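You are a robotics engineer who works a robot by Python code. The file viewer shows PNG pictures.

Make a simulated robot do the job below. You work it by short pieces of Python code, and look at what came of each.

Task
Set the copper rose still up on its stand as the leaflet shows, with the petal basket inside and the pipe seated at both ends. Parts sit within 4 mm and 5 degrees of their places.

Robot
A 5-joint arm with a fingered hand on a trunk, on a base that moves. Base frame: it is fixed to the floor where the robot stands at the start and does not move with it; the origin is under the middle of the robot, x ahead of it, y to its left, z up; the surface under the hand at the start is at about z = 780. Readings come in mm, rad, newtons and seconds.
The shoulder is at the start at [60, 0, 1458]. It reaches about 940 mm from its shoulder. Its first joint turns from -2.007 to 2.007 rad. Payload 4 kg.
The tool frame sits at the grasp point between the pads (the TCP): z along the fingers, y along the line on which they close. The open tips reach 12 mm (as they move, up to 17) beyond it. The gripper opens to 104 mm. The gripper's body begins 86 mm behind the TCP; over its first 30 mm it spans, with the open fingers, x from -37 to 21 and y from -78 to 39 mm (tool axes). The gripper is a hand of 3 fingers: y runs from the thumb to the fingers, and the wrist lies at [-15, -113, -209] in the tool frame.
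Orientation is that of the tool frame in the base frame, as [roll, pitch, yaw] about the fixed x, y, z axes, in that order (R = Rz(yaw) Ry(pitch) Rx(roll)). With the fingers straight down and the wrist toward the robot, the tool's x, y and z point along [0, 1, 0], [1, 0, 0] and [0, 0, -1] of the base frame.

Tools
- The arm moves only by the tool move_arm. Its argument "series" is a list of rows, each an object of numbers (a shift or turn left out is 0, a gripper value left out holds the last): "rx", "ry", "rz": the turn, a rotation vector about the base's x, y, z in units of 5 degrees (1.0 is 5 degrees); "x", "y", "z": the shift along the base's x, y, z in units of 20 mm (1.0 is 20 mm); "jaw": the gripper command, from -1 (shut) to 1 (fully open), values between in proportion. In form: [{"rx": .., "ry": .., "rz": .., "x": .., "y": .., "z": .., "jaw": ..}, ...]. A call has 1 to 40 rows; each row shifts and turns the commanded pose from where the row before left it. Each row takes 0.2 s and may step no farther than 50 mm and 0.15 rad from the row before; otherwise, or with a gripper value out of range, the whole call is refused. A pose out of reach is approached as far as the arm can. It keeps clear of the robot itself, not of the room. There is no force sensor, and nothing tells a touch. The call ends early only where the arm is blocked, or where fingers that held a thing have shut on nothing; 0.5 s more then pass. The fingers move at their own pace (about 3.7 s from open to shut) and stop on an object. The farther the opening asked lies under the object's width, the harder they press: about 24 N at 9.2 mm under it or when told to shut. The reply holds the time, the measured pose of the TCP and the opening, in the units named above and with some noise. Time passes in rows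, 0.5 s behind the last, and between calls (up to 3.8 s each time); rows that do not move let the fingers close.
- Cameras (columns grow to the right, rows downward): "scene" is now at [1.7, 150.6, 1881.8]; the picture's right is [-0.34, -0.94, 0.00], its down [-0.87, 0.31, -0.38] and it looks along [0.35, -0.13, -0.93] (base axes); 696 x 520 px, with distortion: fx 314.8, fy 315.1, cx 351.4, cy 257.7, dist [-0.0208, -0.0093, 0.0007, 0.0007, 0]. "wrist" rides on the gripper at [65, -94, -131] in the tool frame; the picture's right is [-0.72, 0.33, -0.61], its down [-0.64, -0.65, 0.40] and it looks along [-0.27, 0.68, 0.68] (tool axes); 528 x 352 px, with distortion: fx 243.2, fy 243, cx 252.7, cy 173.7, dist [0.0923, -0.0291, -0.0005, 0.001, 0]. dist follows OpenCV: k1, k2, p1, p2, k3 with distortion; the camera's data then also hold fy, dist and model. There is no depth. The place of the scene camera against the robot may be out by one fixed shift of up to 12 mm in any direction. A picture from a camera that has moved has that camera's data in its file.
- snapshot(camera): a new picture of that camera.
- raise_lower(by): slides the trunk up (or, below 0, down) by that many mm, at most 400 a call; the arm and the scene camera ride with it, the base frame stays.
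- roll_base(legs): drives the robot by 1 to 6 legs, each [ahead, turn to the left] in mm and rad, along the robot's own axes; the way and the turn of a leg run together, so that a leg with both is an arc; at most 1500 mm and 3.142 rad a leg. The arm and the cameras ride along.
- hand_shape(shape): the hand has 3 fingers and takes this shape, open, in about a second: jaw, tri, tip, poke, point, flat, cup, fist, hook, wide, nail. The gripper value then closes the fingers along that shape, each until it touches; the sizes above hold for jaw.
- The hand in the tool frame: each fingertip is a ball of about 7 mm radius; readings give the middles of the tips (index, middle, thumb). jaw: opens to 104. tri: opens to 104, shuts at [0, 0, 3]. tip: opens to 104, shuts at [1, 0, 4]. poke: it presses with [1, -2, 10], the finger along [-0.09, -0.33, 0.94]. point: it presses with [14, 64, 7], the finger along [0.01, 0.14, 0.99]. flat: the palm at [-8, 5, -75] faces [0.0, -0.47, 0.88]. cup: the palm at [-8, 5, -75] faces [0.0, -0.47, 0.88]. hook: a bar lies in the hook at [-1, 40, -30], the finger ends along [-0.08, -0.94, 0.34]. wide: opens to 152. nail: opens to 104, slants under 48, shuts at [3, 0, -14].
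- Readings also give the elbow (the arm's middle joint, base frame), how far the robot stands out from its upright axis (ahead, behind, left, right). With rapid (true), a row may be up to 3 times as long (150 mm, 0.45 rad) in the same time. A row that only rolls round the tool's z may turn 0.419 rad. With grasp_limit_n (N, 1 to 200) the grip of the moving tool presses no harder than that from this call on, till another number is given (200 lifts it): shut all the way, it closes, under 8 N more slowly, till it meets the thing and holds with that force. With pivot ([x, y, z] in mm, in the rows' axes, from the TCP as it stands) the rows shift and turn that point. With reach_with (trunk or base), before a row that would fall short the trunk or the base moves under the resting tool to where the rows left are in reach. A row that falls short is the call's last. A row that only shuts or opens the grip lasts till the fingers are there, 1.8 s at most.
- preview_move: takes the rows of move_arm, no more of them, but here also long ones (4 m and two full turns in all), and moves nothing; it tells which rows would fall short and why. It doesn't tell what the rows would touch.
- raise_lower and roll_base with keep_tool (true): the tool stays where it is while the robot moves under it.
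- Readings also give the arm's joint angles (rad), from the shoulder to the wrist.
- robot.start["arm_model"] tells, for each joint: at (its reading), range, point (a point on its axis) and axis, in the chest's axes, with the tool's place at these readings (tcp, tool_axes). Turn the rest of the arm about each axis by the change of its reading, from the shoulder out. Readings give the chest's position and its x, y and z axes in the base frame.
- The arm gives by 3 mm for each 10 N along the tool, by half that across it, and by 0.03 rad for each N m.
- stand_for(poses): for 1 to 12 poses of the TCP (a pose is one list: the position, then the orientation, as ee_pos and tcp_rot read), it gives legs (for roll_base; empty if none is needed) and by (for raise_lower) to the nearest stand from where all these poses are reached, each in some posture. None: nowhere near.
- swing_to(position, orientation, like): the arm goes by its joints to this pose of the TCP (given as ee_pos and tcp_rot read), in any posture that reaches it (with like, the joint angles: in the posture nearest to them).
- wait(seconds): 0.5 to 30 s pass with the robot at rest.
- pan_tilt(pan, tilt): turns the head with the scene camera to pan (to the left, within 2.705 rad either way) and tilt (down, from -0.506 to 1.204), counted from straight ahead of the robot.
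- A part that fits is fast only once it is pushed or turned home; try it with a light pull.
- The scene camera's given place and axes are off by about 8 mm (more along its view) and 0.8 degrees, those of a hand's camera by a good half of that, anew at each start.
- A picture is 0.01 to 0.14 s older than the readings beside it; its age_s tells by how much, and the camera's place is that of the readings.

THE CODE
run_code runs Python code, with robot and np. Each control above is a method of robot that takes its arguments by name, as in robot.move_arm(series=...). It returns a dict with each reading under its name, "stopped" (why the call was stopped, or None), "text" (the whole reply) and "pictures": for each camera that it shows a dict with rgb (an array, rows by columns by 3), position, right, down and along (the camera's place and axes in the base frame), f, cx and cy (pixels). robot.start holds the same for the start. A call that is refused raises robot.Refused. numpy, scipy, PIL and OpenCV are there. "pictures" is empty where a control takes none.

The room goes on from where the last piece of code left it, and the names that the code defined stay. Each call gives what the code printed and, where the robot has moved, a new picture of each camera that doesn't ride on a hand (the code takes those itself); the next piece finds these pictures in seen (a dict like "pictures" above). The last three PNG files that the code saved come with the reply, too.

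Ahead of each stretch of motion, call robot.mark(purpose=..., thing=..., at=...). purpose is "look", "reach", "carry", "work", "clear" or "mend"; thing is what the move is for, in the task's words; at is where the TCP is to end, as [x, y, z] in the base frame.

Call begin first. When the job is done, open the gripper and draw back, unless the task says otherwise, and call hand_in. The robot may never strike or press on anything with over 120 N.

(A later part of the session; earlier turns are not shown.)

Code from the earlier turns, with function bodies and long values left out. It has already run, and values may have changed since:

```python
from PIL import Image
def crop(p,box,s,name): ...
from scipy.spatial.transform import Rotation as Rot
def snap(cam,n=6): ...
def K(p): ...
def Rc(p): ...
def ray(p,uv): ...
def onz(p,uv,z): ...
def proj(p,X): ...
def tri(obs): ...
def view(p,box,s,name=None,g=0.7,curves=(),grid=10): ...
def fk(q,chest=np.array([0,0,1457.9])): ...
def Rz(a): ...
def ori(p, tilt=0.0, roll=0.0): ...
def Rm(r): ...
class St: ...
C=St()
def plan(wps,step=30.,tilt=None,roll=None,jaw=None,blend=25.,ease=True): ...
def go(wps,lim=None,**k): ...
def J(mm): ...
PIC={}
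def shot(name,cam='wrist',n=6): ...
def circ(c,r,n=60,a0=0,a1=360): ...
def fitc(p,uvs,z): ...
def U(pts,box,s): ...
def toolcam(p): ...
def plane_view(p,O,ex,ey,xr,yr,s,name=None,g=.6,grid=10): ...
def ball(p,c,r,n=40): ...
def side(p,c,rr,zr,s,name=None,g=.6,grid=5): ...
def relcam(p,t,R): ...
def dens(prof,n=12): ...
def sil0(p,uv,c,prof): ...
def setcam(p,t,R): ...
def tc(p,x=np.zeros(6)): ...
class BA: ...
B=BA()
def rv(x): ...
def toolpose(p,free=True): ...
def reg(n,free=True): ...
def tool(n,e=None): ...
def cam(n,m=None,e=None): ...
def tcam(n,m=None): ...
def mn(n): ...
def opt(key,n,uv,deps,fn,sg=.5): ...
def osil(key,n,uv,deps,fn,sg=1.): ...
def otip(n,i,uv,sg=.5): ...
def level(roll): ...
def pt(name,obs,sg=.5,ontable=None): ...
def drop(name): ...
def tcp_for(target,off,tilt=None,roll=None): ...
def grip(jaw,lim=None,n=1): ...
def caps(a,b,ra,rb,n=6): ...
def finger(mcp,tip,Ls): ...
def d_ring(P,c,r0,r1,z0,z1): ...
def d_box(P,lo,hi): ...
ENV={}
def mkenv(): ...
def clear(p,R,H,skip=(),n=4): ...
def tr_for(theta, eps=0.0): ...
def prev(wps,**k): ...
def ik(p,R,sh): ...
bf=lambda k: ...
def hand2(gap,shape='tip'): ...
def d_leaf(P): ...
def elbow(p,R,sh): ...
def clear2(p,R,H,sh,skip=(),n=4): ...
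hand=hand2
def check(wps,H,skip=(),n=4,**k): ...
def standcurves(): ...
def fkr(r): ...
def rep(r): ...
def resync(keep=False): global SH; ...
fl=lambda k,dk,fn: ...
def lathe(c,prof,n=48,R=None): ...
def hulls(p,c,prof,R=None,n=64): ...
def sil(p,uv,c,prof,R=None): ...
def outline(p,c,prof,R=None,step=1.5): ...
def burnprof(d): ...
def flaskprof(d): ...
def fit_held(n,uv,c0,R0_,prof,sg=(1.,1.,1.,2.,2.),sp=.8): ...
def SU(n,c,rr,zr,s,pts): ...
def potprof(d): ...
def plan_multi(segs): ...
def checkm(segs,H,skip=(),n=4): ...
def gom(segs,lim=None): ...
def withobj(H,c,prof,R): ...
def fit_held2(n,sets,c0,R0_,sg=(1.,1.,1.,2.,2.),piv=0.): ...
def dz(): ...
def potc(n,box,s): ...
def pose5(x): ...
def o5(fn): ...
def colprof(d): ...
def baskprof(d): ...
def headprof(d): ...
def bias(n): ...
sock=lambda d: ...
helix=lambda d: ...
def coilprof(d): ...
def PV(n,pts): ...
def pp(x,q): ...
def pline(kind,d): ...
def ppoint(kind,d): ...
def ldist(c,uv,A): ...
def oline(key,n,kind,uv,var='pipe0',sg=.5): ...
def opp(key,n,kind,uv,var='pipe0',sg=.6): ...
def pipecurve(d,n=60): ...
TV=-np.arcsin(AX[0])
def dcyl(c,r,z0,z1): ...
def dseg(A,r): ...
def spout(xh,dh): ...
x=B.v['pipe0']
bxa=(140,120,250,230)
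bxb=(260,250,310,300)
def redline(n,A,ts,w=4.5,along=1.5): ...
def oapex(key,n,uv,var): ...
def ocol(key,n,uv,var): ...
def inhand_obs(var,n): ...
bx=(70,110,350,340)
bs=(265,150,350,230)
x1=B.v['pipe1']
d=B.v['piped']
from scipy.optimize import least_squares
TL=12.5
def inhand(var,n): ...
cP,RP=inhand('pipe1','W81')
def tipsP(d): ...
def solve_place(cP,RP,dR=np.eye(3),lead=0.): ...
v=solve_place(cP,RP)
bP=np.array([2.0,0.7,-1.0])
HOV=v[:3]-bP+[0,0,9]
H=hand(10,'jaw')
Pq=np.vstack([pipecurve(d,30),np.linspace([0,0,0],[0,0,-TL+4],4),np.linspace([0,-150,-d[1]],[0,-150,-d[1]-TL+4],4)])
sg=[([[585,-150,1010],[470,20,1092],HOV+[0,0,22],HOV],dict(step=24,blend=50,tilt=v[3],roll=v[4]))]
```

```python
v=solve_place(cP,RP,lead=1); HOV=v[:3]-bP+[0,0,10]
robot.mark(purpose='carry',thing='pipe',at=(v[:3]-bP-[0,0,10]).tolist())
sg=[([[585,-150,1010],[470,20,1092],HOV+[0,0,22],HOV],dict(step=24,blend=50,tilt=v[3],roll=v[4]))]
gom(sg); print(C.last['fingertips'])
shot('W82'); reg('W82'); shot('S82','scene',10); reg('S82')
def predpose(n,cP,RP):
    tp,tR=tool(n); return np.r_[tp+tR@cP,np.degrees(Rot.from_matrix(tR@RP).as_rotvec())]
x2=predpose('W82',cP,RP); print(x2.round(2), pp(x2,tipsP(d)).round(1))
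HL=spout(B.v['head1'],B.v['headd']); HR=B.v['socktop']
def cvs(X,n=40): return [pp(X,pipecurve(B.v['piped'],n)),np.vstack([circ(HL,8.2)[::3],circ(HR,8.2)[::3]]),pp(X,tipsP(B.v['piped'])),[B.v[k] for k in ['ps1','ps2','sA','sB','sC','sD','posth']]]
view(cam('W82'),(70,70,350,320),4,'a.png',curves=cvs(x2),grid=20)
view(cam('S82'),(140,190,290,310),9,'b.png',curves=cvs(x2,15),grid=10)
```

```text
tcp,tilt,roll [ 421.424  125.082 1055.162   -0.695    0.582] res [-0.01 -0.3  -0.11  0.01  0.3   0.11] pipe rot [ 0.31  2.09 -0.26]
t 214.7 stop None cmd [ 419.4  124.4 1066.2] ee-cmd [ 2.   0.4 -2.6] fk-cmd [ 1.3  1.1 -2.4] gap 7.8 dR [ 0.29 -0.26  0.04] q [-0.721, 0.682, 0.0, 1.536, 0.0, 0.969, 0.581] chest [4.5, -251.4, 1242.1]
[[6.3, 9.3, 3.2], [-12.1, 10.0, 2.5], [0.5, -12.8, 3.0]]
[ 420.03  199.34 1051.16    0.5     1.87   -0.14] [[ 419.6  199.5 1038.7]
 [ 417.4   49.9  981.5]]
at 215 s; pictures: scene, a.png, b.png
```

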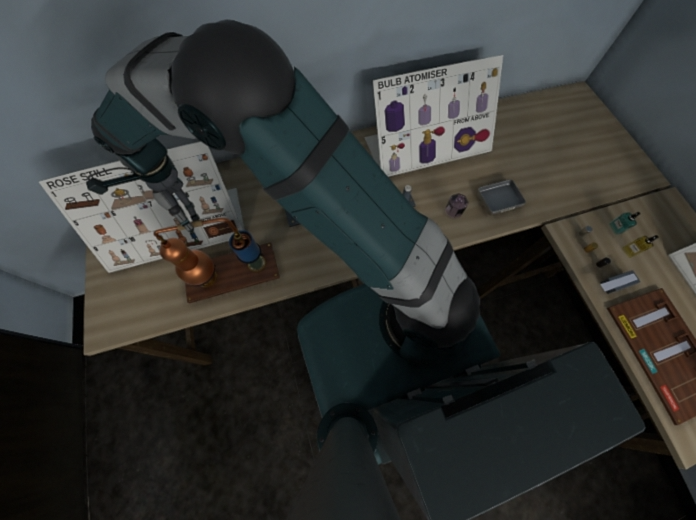

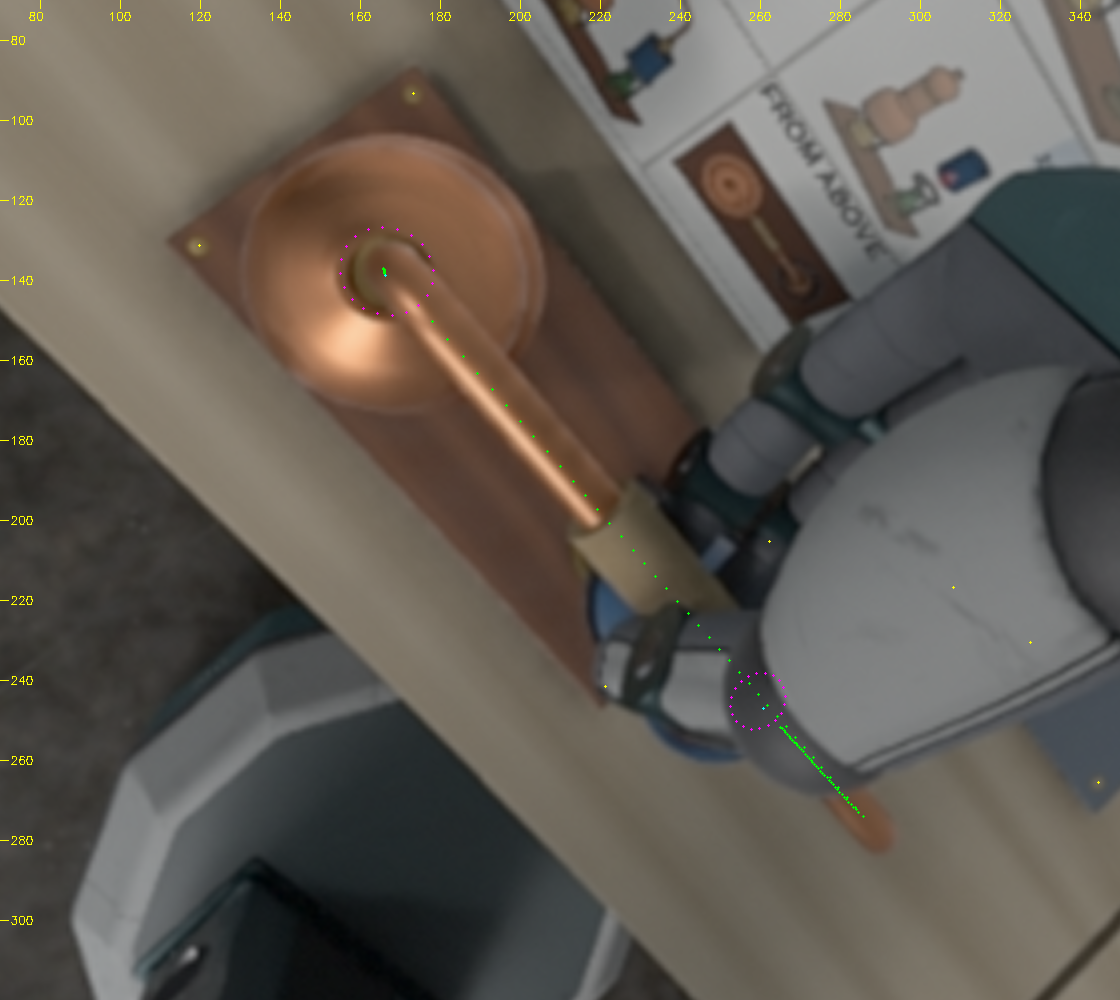

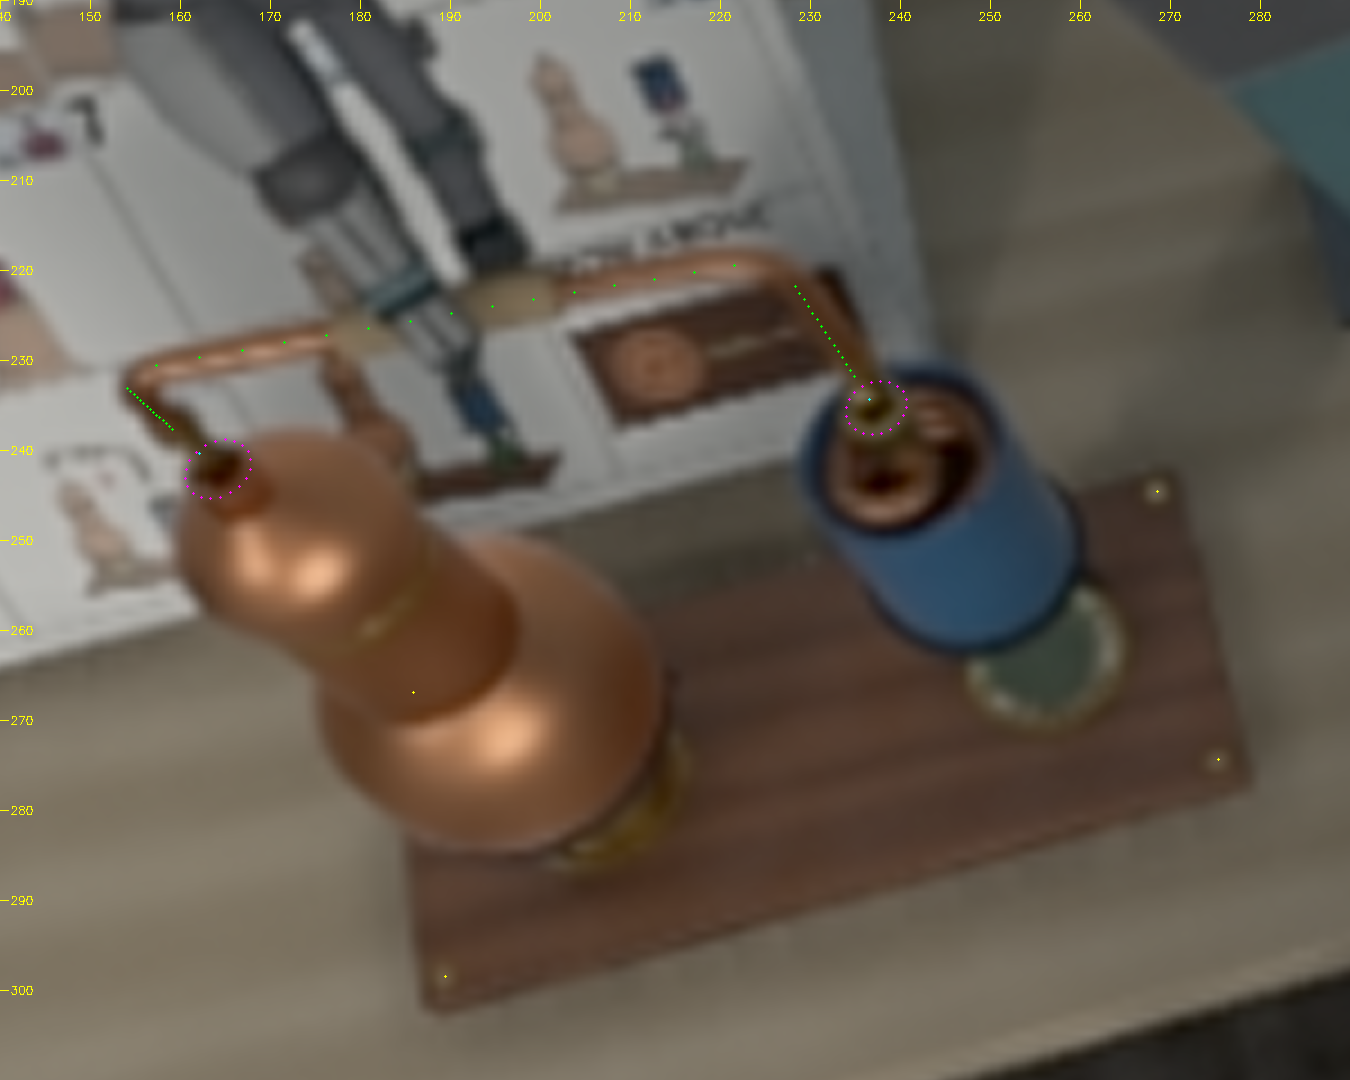

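```python
def zoomW(n,f,cv=()):
    a=view(cam(n),bxa,9,None,grid=10,curves=cv); b=view(cam(n),bxb,9,None,grid=10,curves=cv)
    im=np.zeros((990,990+450,3),np.uint8); im[:,:990]=a; im[:450,990:]=b
    Image.fromarray(im).save(f)
bsL=(145,220,180,255); bsR=(215,212,250,247)
def zoomS(n,cv=()): return np.hstack([view(cam(n),b_,20,None,grid=10,curves=cv,g=.55) for b_ in (bsL,bsR)])
zoomW('W82','a.png'); Image.fromarray(np.vstack([zoomS('S81'),zoomS('S82')])).save('b.png')
```

```text
at 215 s; pictures: a.png, b.png
```

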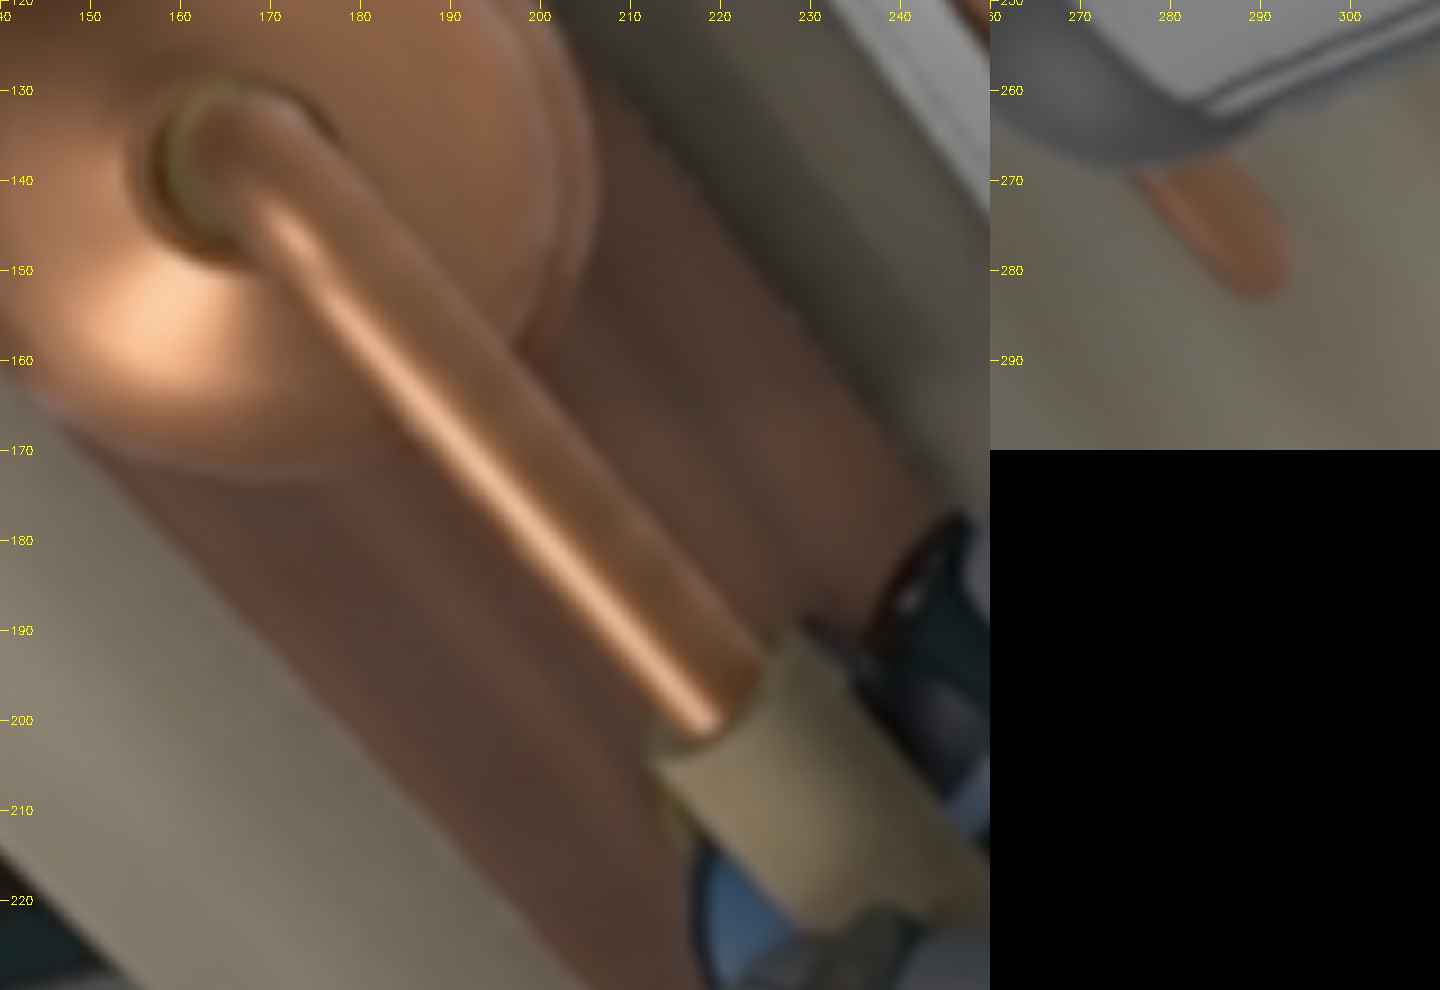

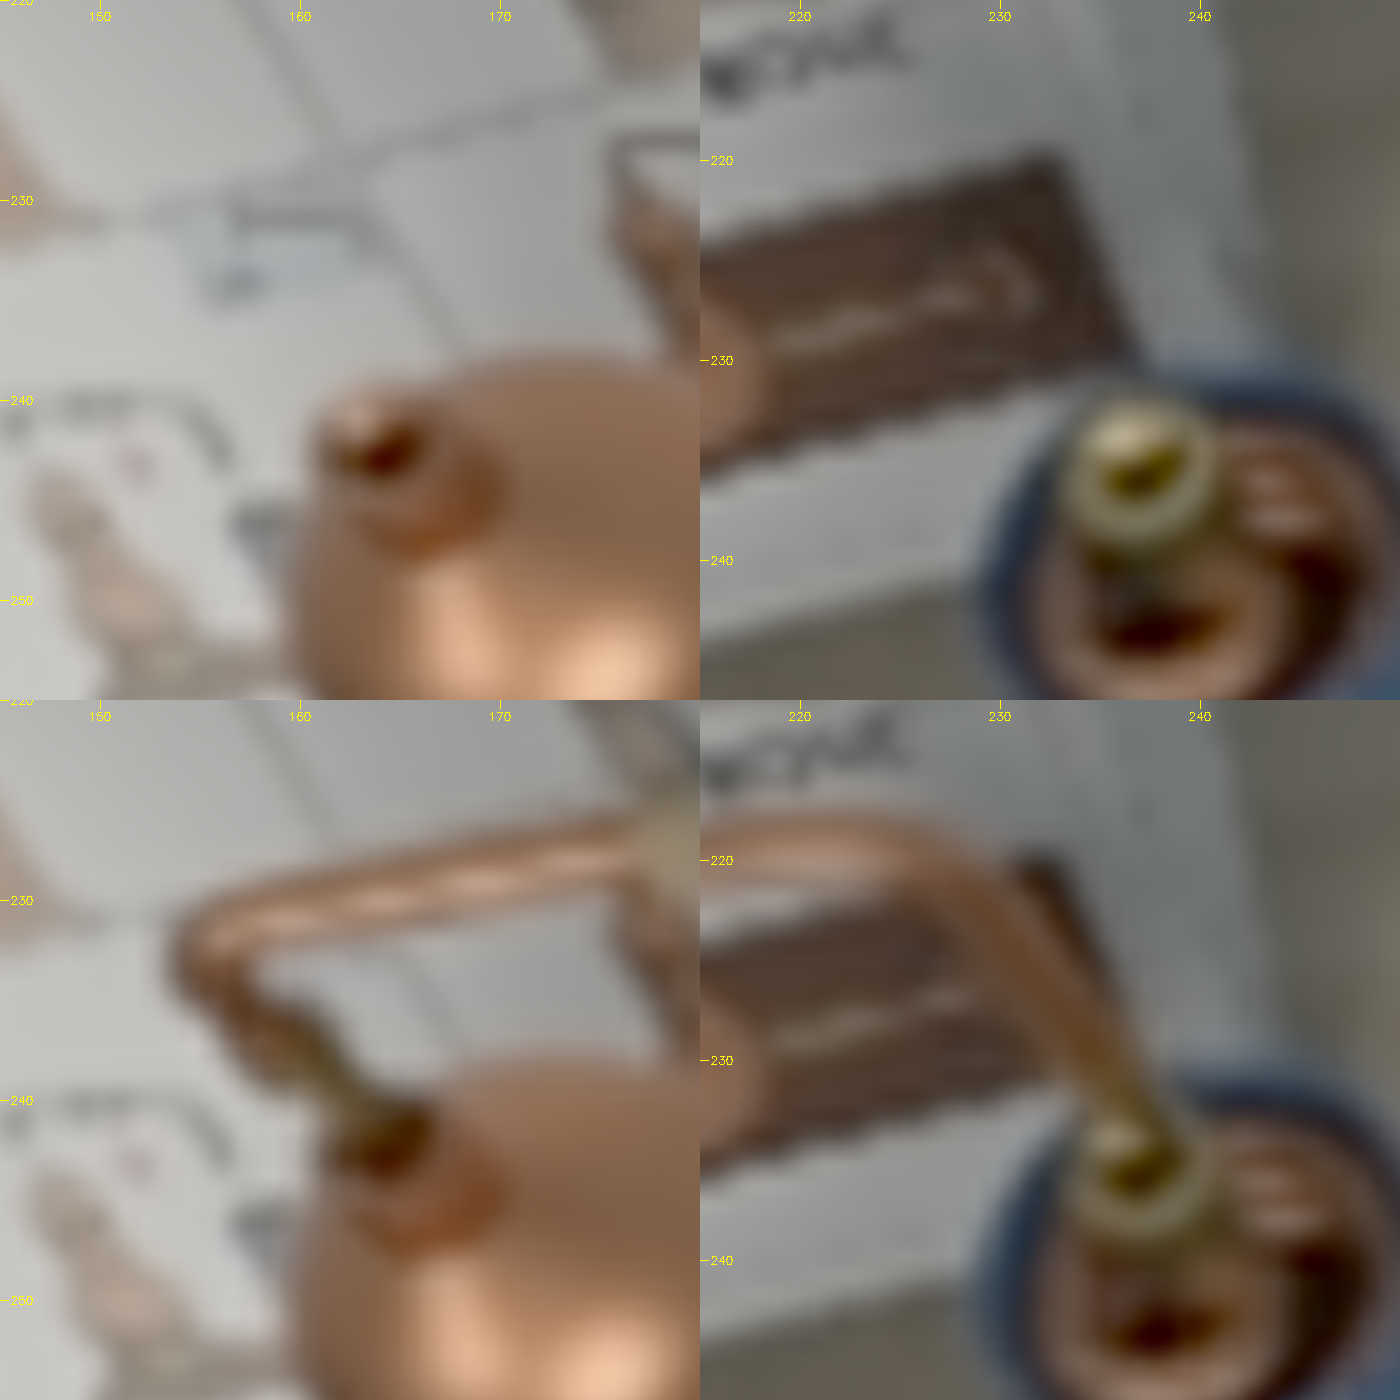

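```python
bw=(70,70,350,320); bs2=(140,190,290,310)
for k,q in dict(sA=(412,94),sB=(198,246),ps2=(1098,783)).items(): pt(k,dict(W82=U([q],bw,4)[0]),.3)
for n in ('S81','S82'):
    for k,q in dict(sD=(1157,490),sC=(1216,761),sB=(444,977)).items(): pt(k,{n:U([q],bs2,9)[0]},.25)
    pt('socktop',{n:U([(437,463)],bsR,20)[0]},.2); opt('spout',n,U([(375,438)],bsL,20)[0],['head1','headd'],spout,.25)
opt('onion','W82',U([(383.5,274.5)],bw,4)[0],['head1'],lambda h:h[:3]+rv([h[3],h[4],0])@[0,0,25],.5)
B.var('pipe2',x2.copy())
def wobs(var,n,col,T,sL,ap):
    ocol(var,n,U([col],bxa,9)[0],var); oline(var,n,'T',U(T,bxa,9),var,sg=.3); opp(var,n,'sL',U([sL],bxa,9)[0],var,sg=.4); oapex(var,n,U([ap],bxb,9)[0],var)
wobs('pipe2','W82',(251,168),[(362,303),(619,585)],(720,692),(267,266))
oline('pipe2','S82','T',np.vstack([U([(320,215),(480,180),(580,158)],bsL,20),U([(60,155),(140,148)],bsR,20)]),'pipe2',.25)
opp('pipe2','S82','cL',U([(282,343)],bsL,20)[0],'pipe2',.3); oline('pipe2','S82','R',U([(330,255),(395,350)],bsR,20),'pipe2',.25)
B.solve(); x2=B.v['pipe2']; d=B.v['piped']; HL=spout(B.v['head1'],B.v['headd']); HR=B.v['socktop']
print(x2.round(2),d.round(2),HL.round(1),HR.round(1)); print('tips-holes',(pp(x2,tipsP(d))-[HL,HR]).round(1), bias('W82').round(1))
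c1,R1=inhand('pipe1','W81'); c2,R2=inhand('pipe2','W82')
mid=np.array([0,-75,d[2]]); print(c1+R1@mid,c2+R2@mid,np.degrees(Rot.from_matrix(R2@R1.T).as_rotvec()).round(2))
zoomW('W82','a.png',cvs(x2)); Image.fromarray(zoomS('S82',cvs(x2))).save('b.png')
```

```text
[ 421.14  198.1  1048.47   -1.23    0.13   -0.55] [150.11  56.54  14.65   0.16  24.49] [ 420.   200.1 1029.2] [417.3  49.8 976.6]
tips-holes [[ 1.1 -2.3  6.8]
 [ 2.2 -3.3  6.1]] [ 1.8 -0.  -1.4]
[-0.42648957 -0.90080734 -0.17664177] [-0.7840067  -0.64989531  0.56827483] [-1.38 -1.29  1.58]
at 215 s; pictures: a.png, b.png
```

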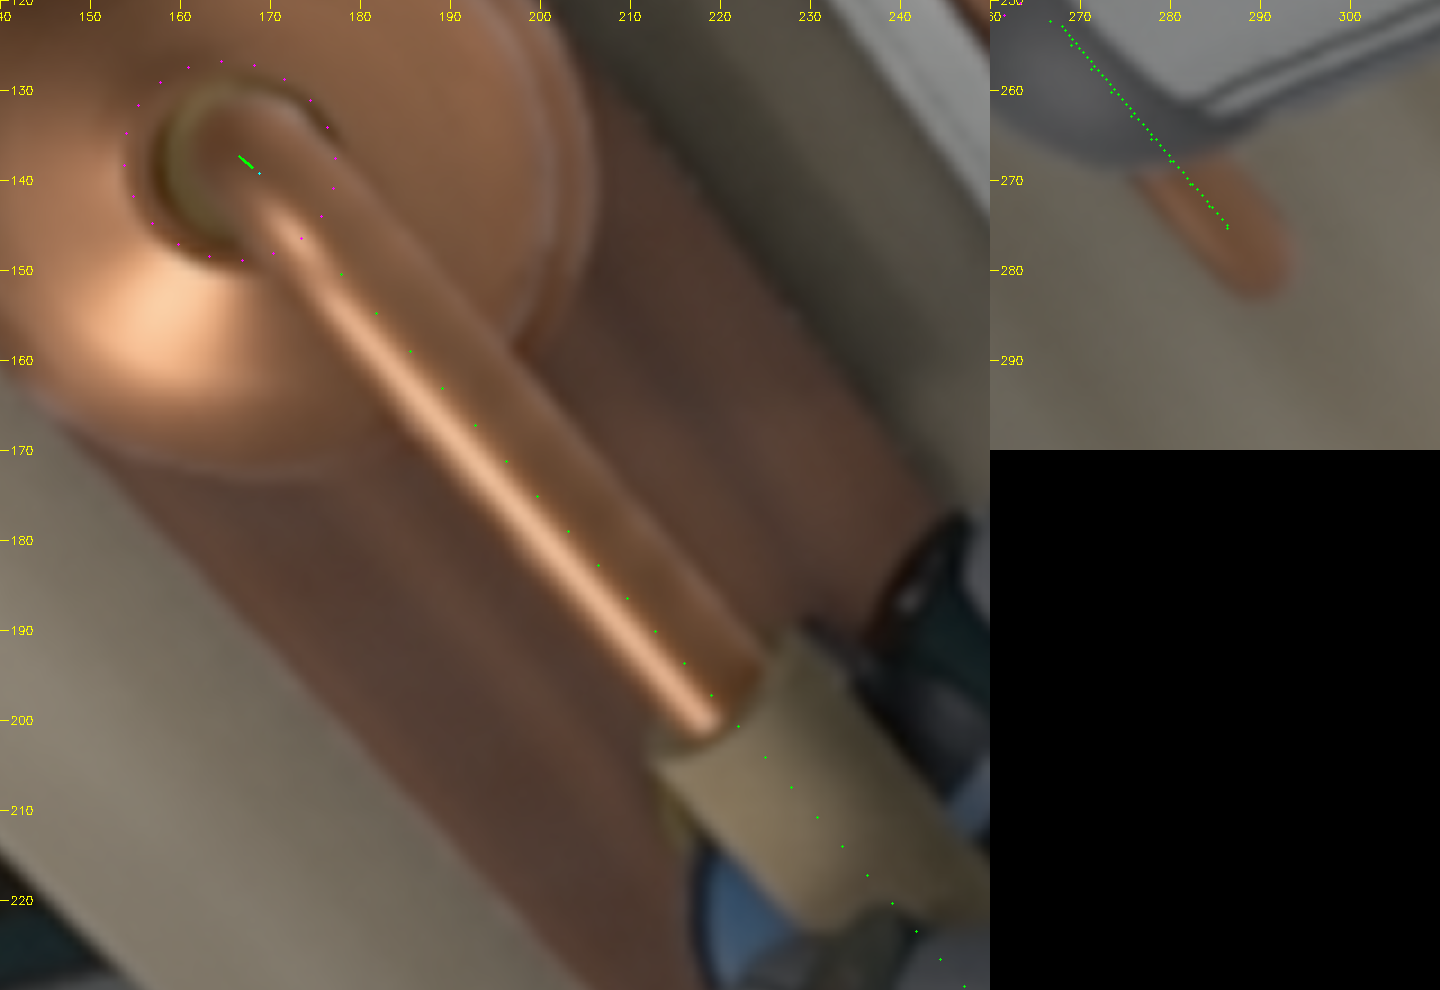

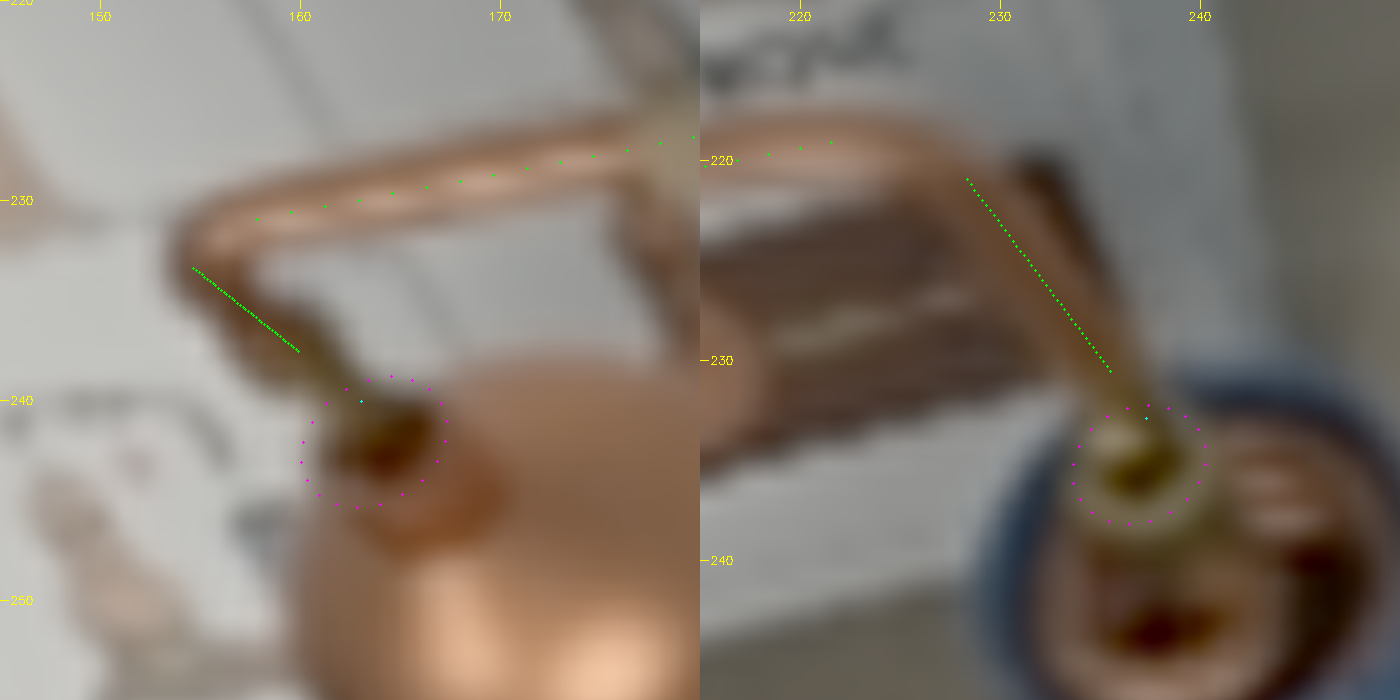

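```python
go(C.p+[-1.4,2.4,-5.5],step=3,roll=C.roll+0.003); print(dz())
shot('W83'); reg('W83'); shot('S83','scene',10); reg('S83'); B.v['S83']=B.v['S82'].copy()
x3=predpose('W83',c2,R2); print(x3.round(2),(pp(x3,tipsP(d))-[HL,HR]).round(1))
zoomW('W83','a.png'); Image.fromarray(np.vstack([zoomS('S83'),zoomS('S83',cvs(x3))])).save('b.png')
```

```text
t 215.7 stop None cmd [ 418.   126.8 1060.7] ee-cmd [ 2.2  1.2 -1.6] fk-cmd [ 2.1  1.8 -2.8] gap 7.8 dR [ 0.29 -0.26 -0.03] q [-0.726, 0.695, 0.0, 1.532, 0.0, 0.958, 0.586] chest [4.4, -251.6, 1242.1]
-2.801826247277859
[ 419.42  201.56 1042.62   -1.28    0.18   -0.46] [[-0.6  1.2  0.9]
 [ 0.7  0.1  0.3]]
at 216 s; pictures: scene, a.png, b.png
```

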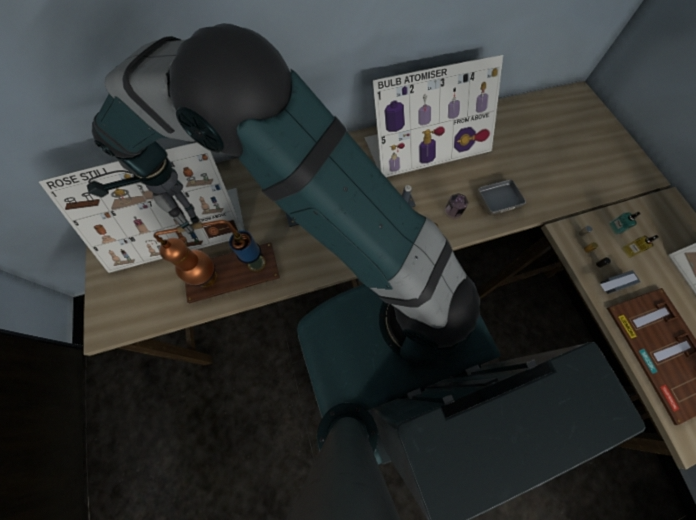

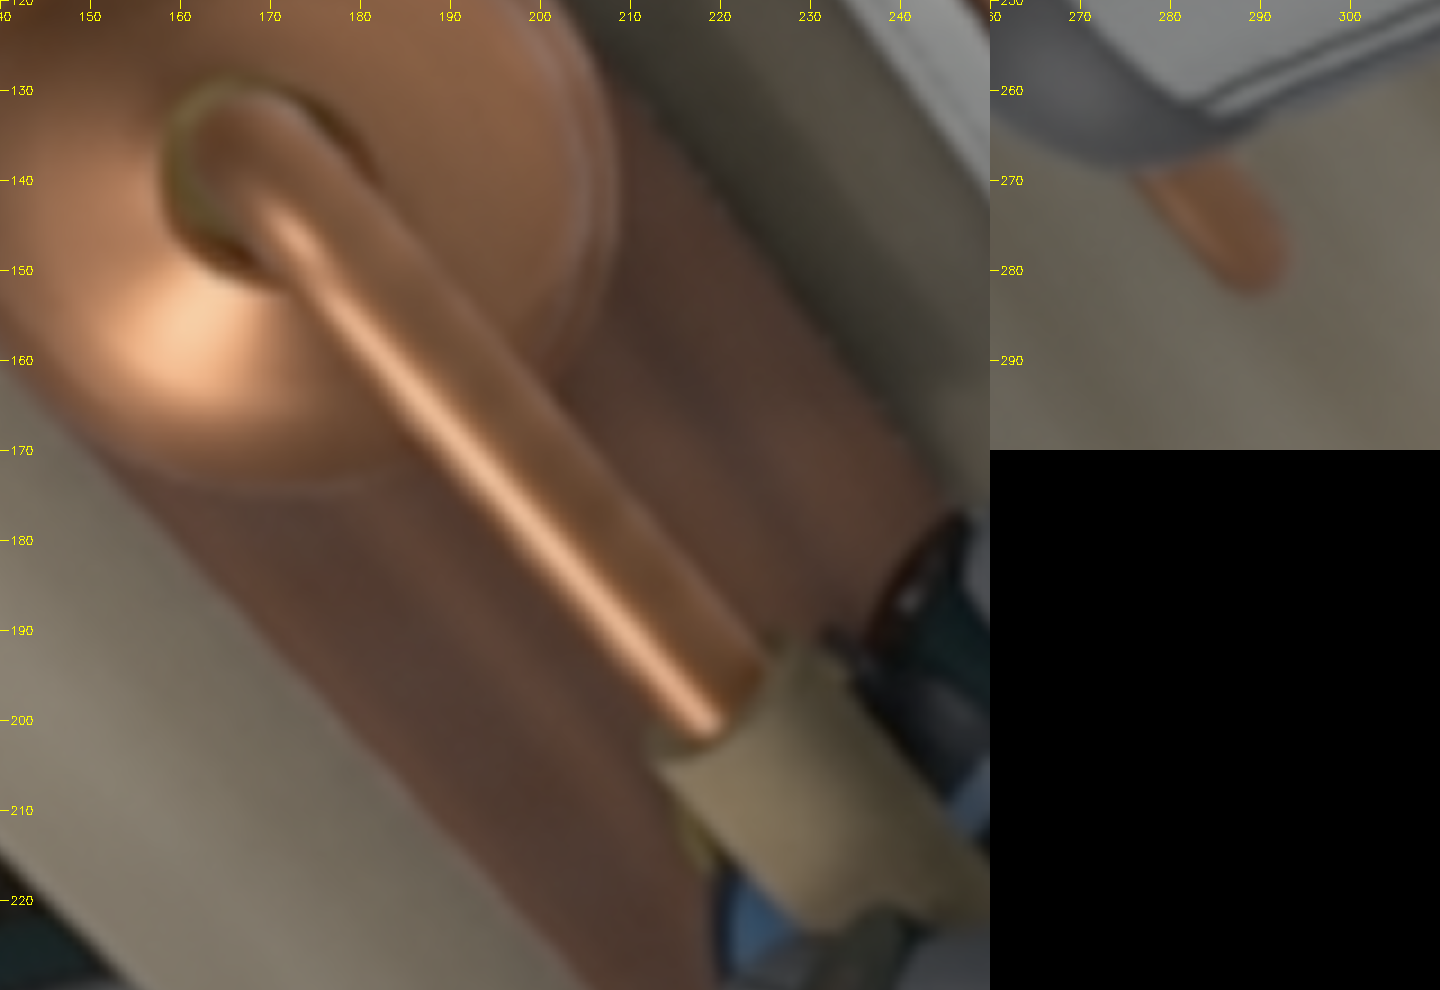

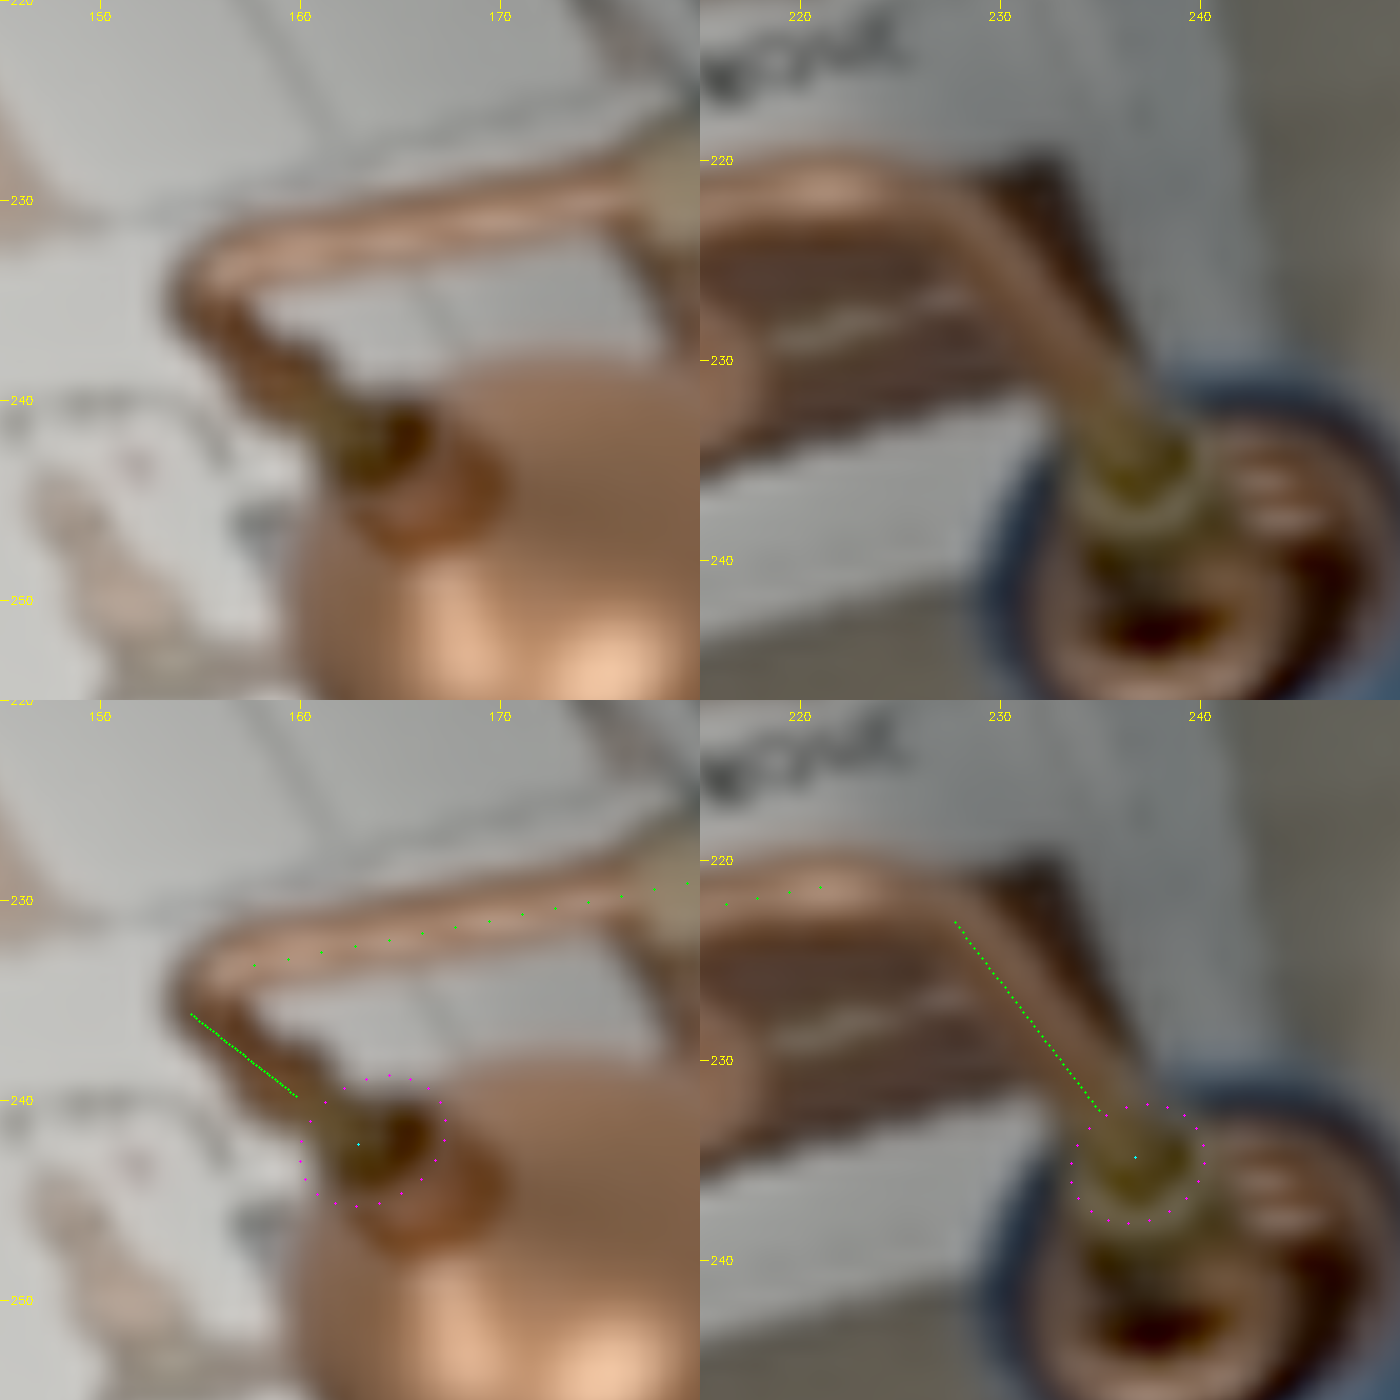

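```python
p0=C.p.copy()
go([p0+[0.1,-1.2,-1.5],p0+[0.1,-1.2,-7.5]],step=2,blend=1); print(dz())
shot('W84'); reg('W84'); shot('S84','scene',10); reg('S84'); B.v['S84']=B.v['S82'].copy()
x3=predpose('W84',c2,R2); print(x3.round(2),(pp(x3,tipsP(d))-[HL,HR]).round(1))
zoomW('W84','a.png'); Image.fromarray(np.vstack([zoomS('S84'),zoomS('S84',cvs(x3))])).save('b.png')
```

```text
t 217.1 stop None cmd [ 418.1  125.6 1053.2] ee-cmd [ 2.6  0.9 -1.4] fk-cmd [ 2.8  1.6 -1.9] gap 5.2 dR [ 0.18 -0.28  0.19] q [-0.723, 0.703, 0.0, 1.539, 0.0, 0.941, 0.583] chest [4.4, -251.5, 1242.1]
-1.8704609084870754
[ 419.84  199.96 1035.8    -1.34    0.18   -0.46] [[-0.2 -0.4 -5.9]
 [ 1.1 -1.6 -6.3]]
at 217 s; pictures: scene, a.png, b.png
```

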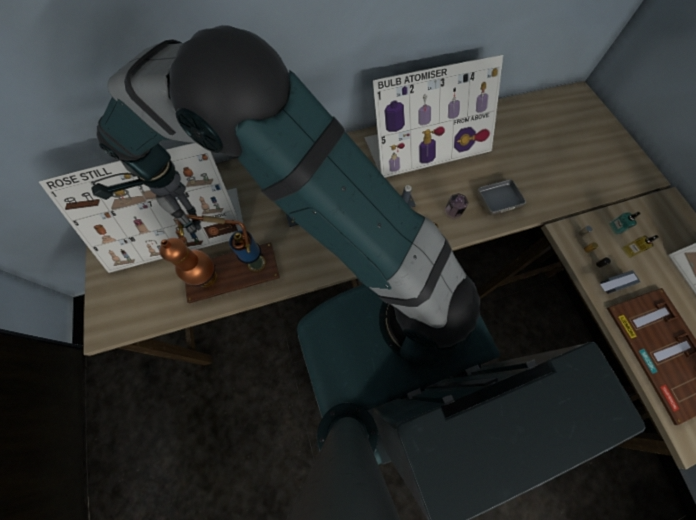

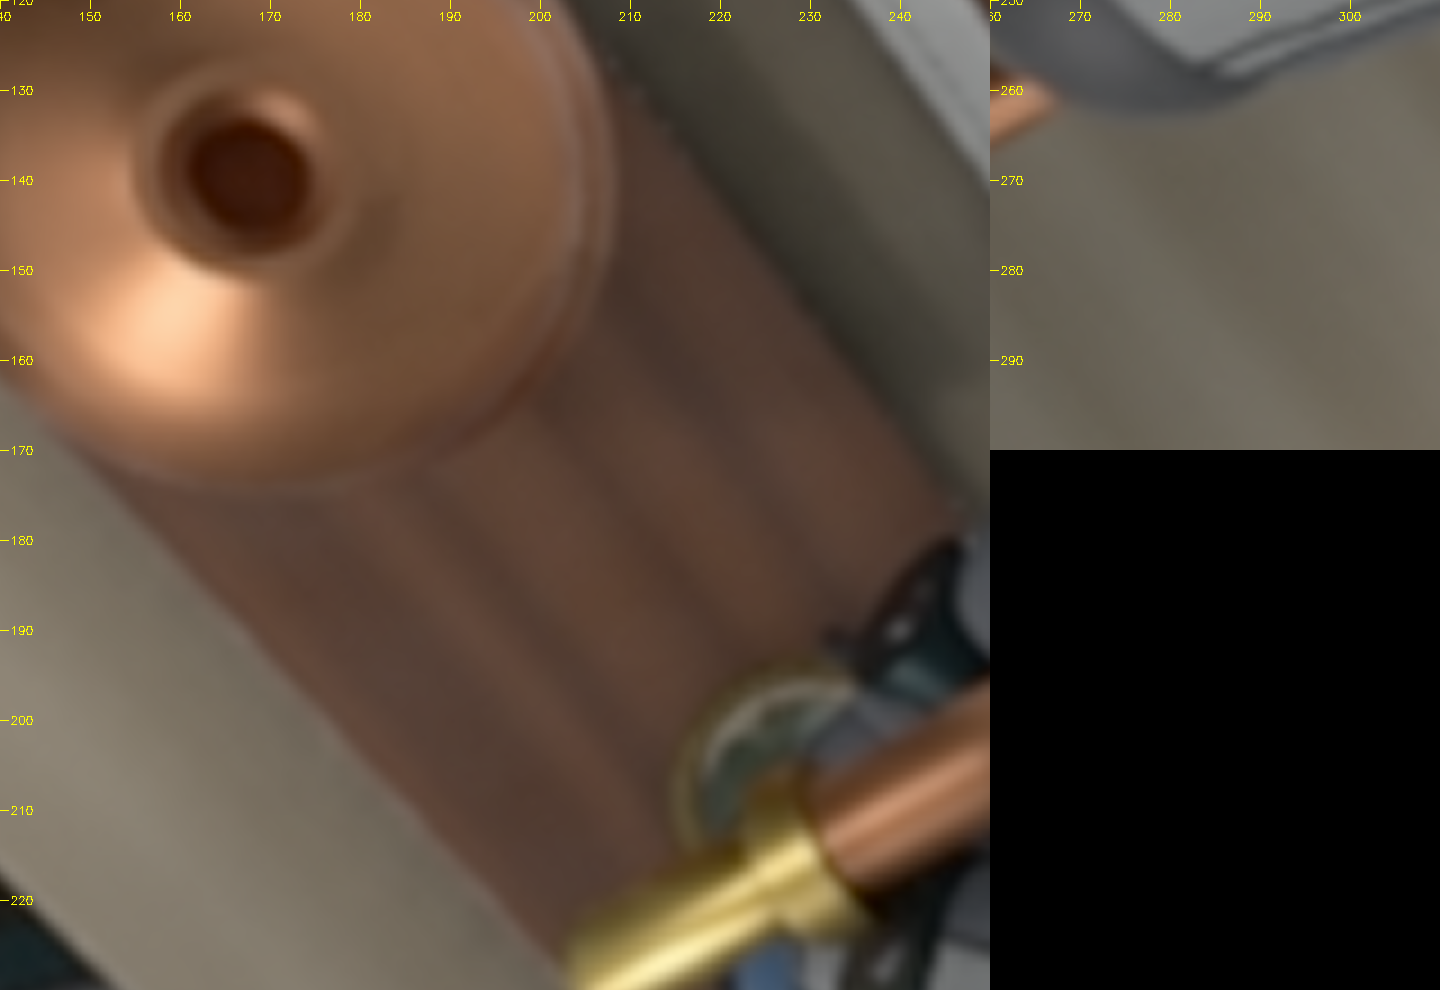

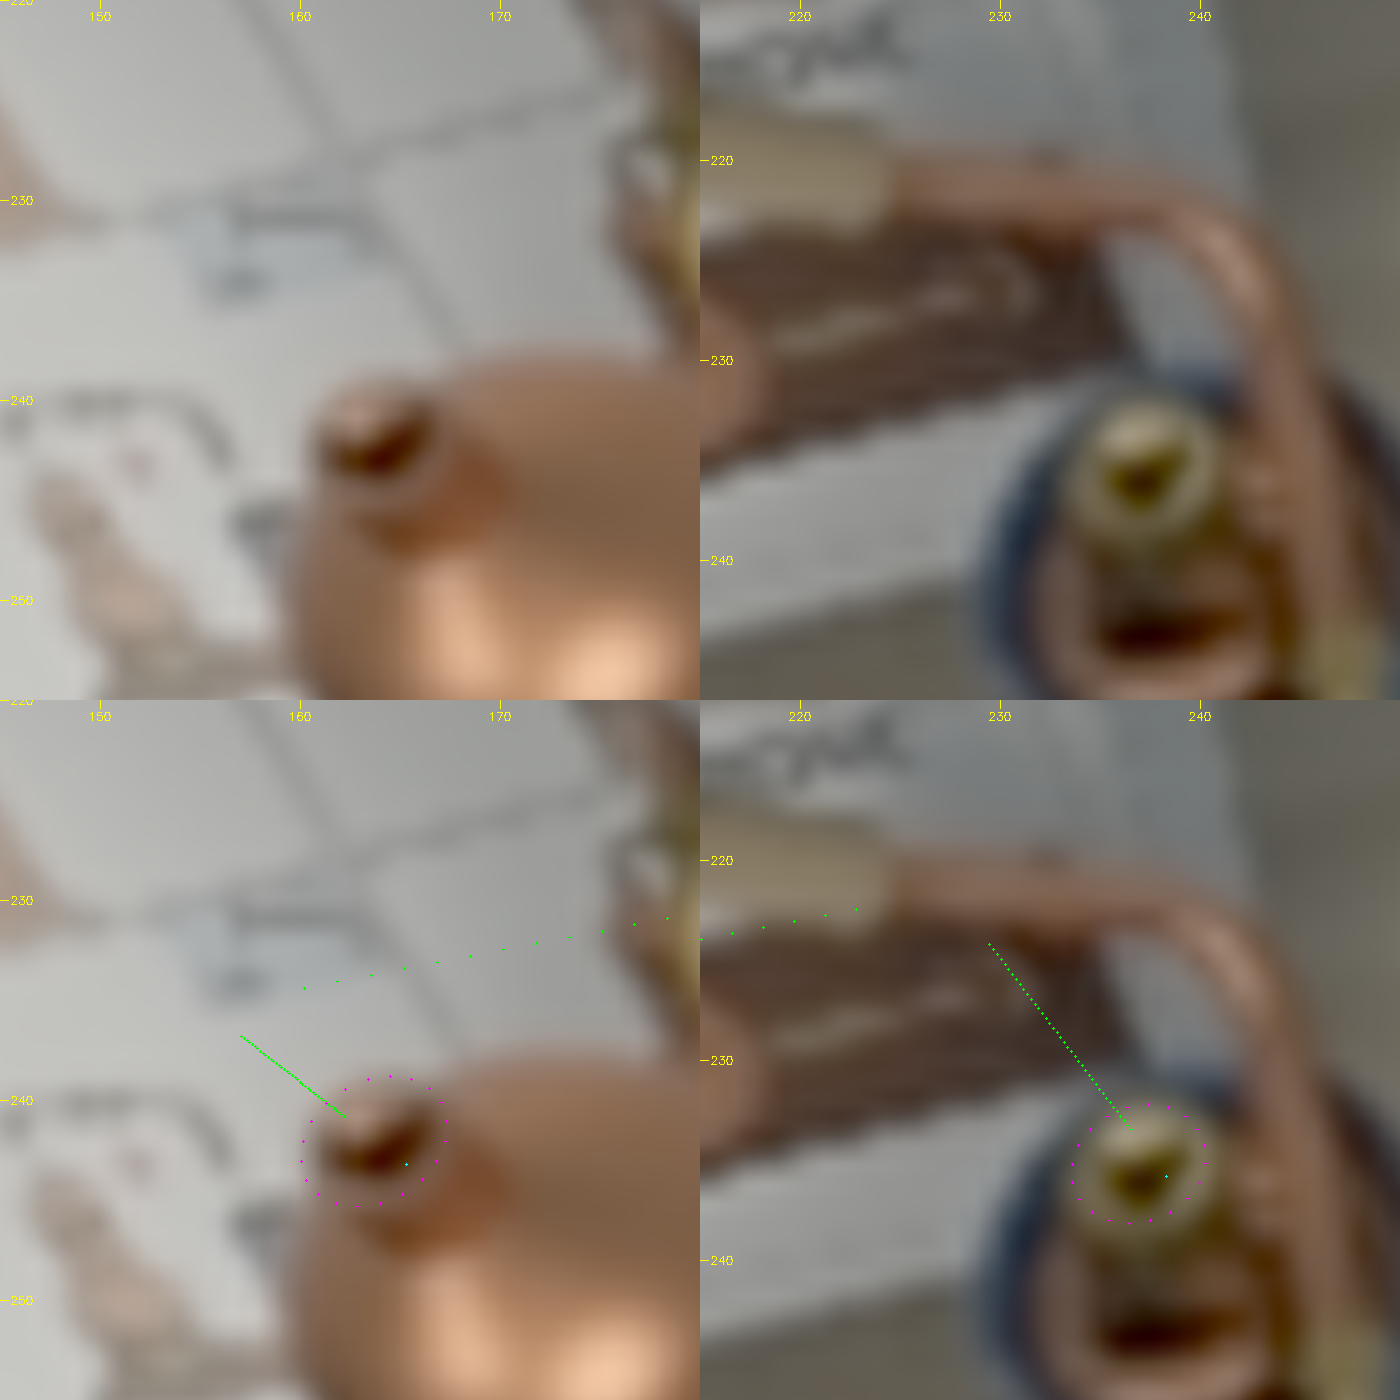

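```python
print(C.last['fingertips'],C.last['finger_gap'])
shot('W85'); reg('W85'); shot('S85','scene',12); reg('S85'); B.v['S85']=B.v['S82'].copy()
view(cam('W85'),(110,80,400,352),4,'a.png',grid=20)
view(cam('S85'),(140,170,290,310),8,'b.png',grid=10,g=.6)
print(np.abs(PIC['W85']['fl']-PIC['W84']['fl']).mean(),np.abs(PIC['S85']['fl']-PIC['S84']['fl'])[190:260,170:260].max())
```

```text
[[5.9, 4.3, 1.9], [-10.2, 4.4, 0.8], [-0.7, -3.0, 0.0]] 5.2
0.9673196811868687 1.4500000000000028
at 217 s; pictures: a.png, b.png
```

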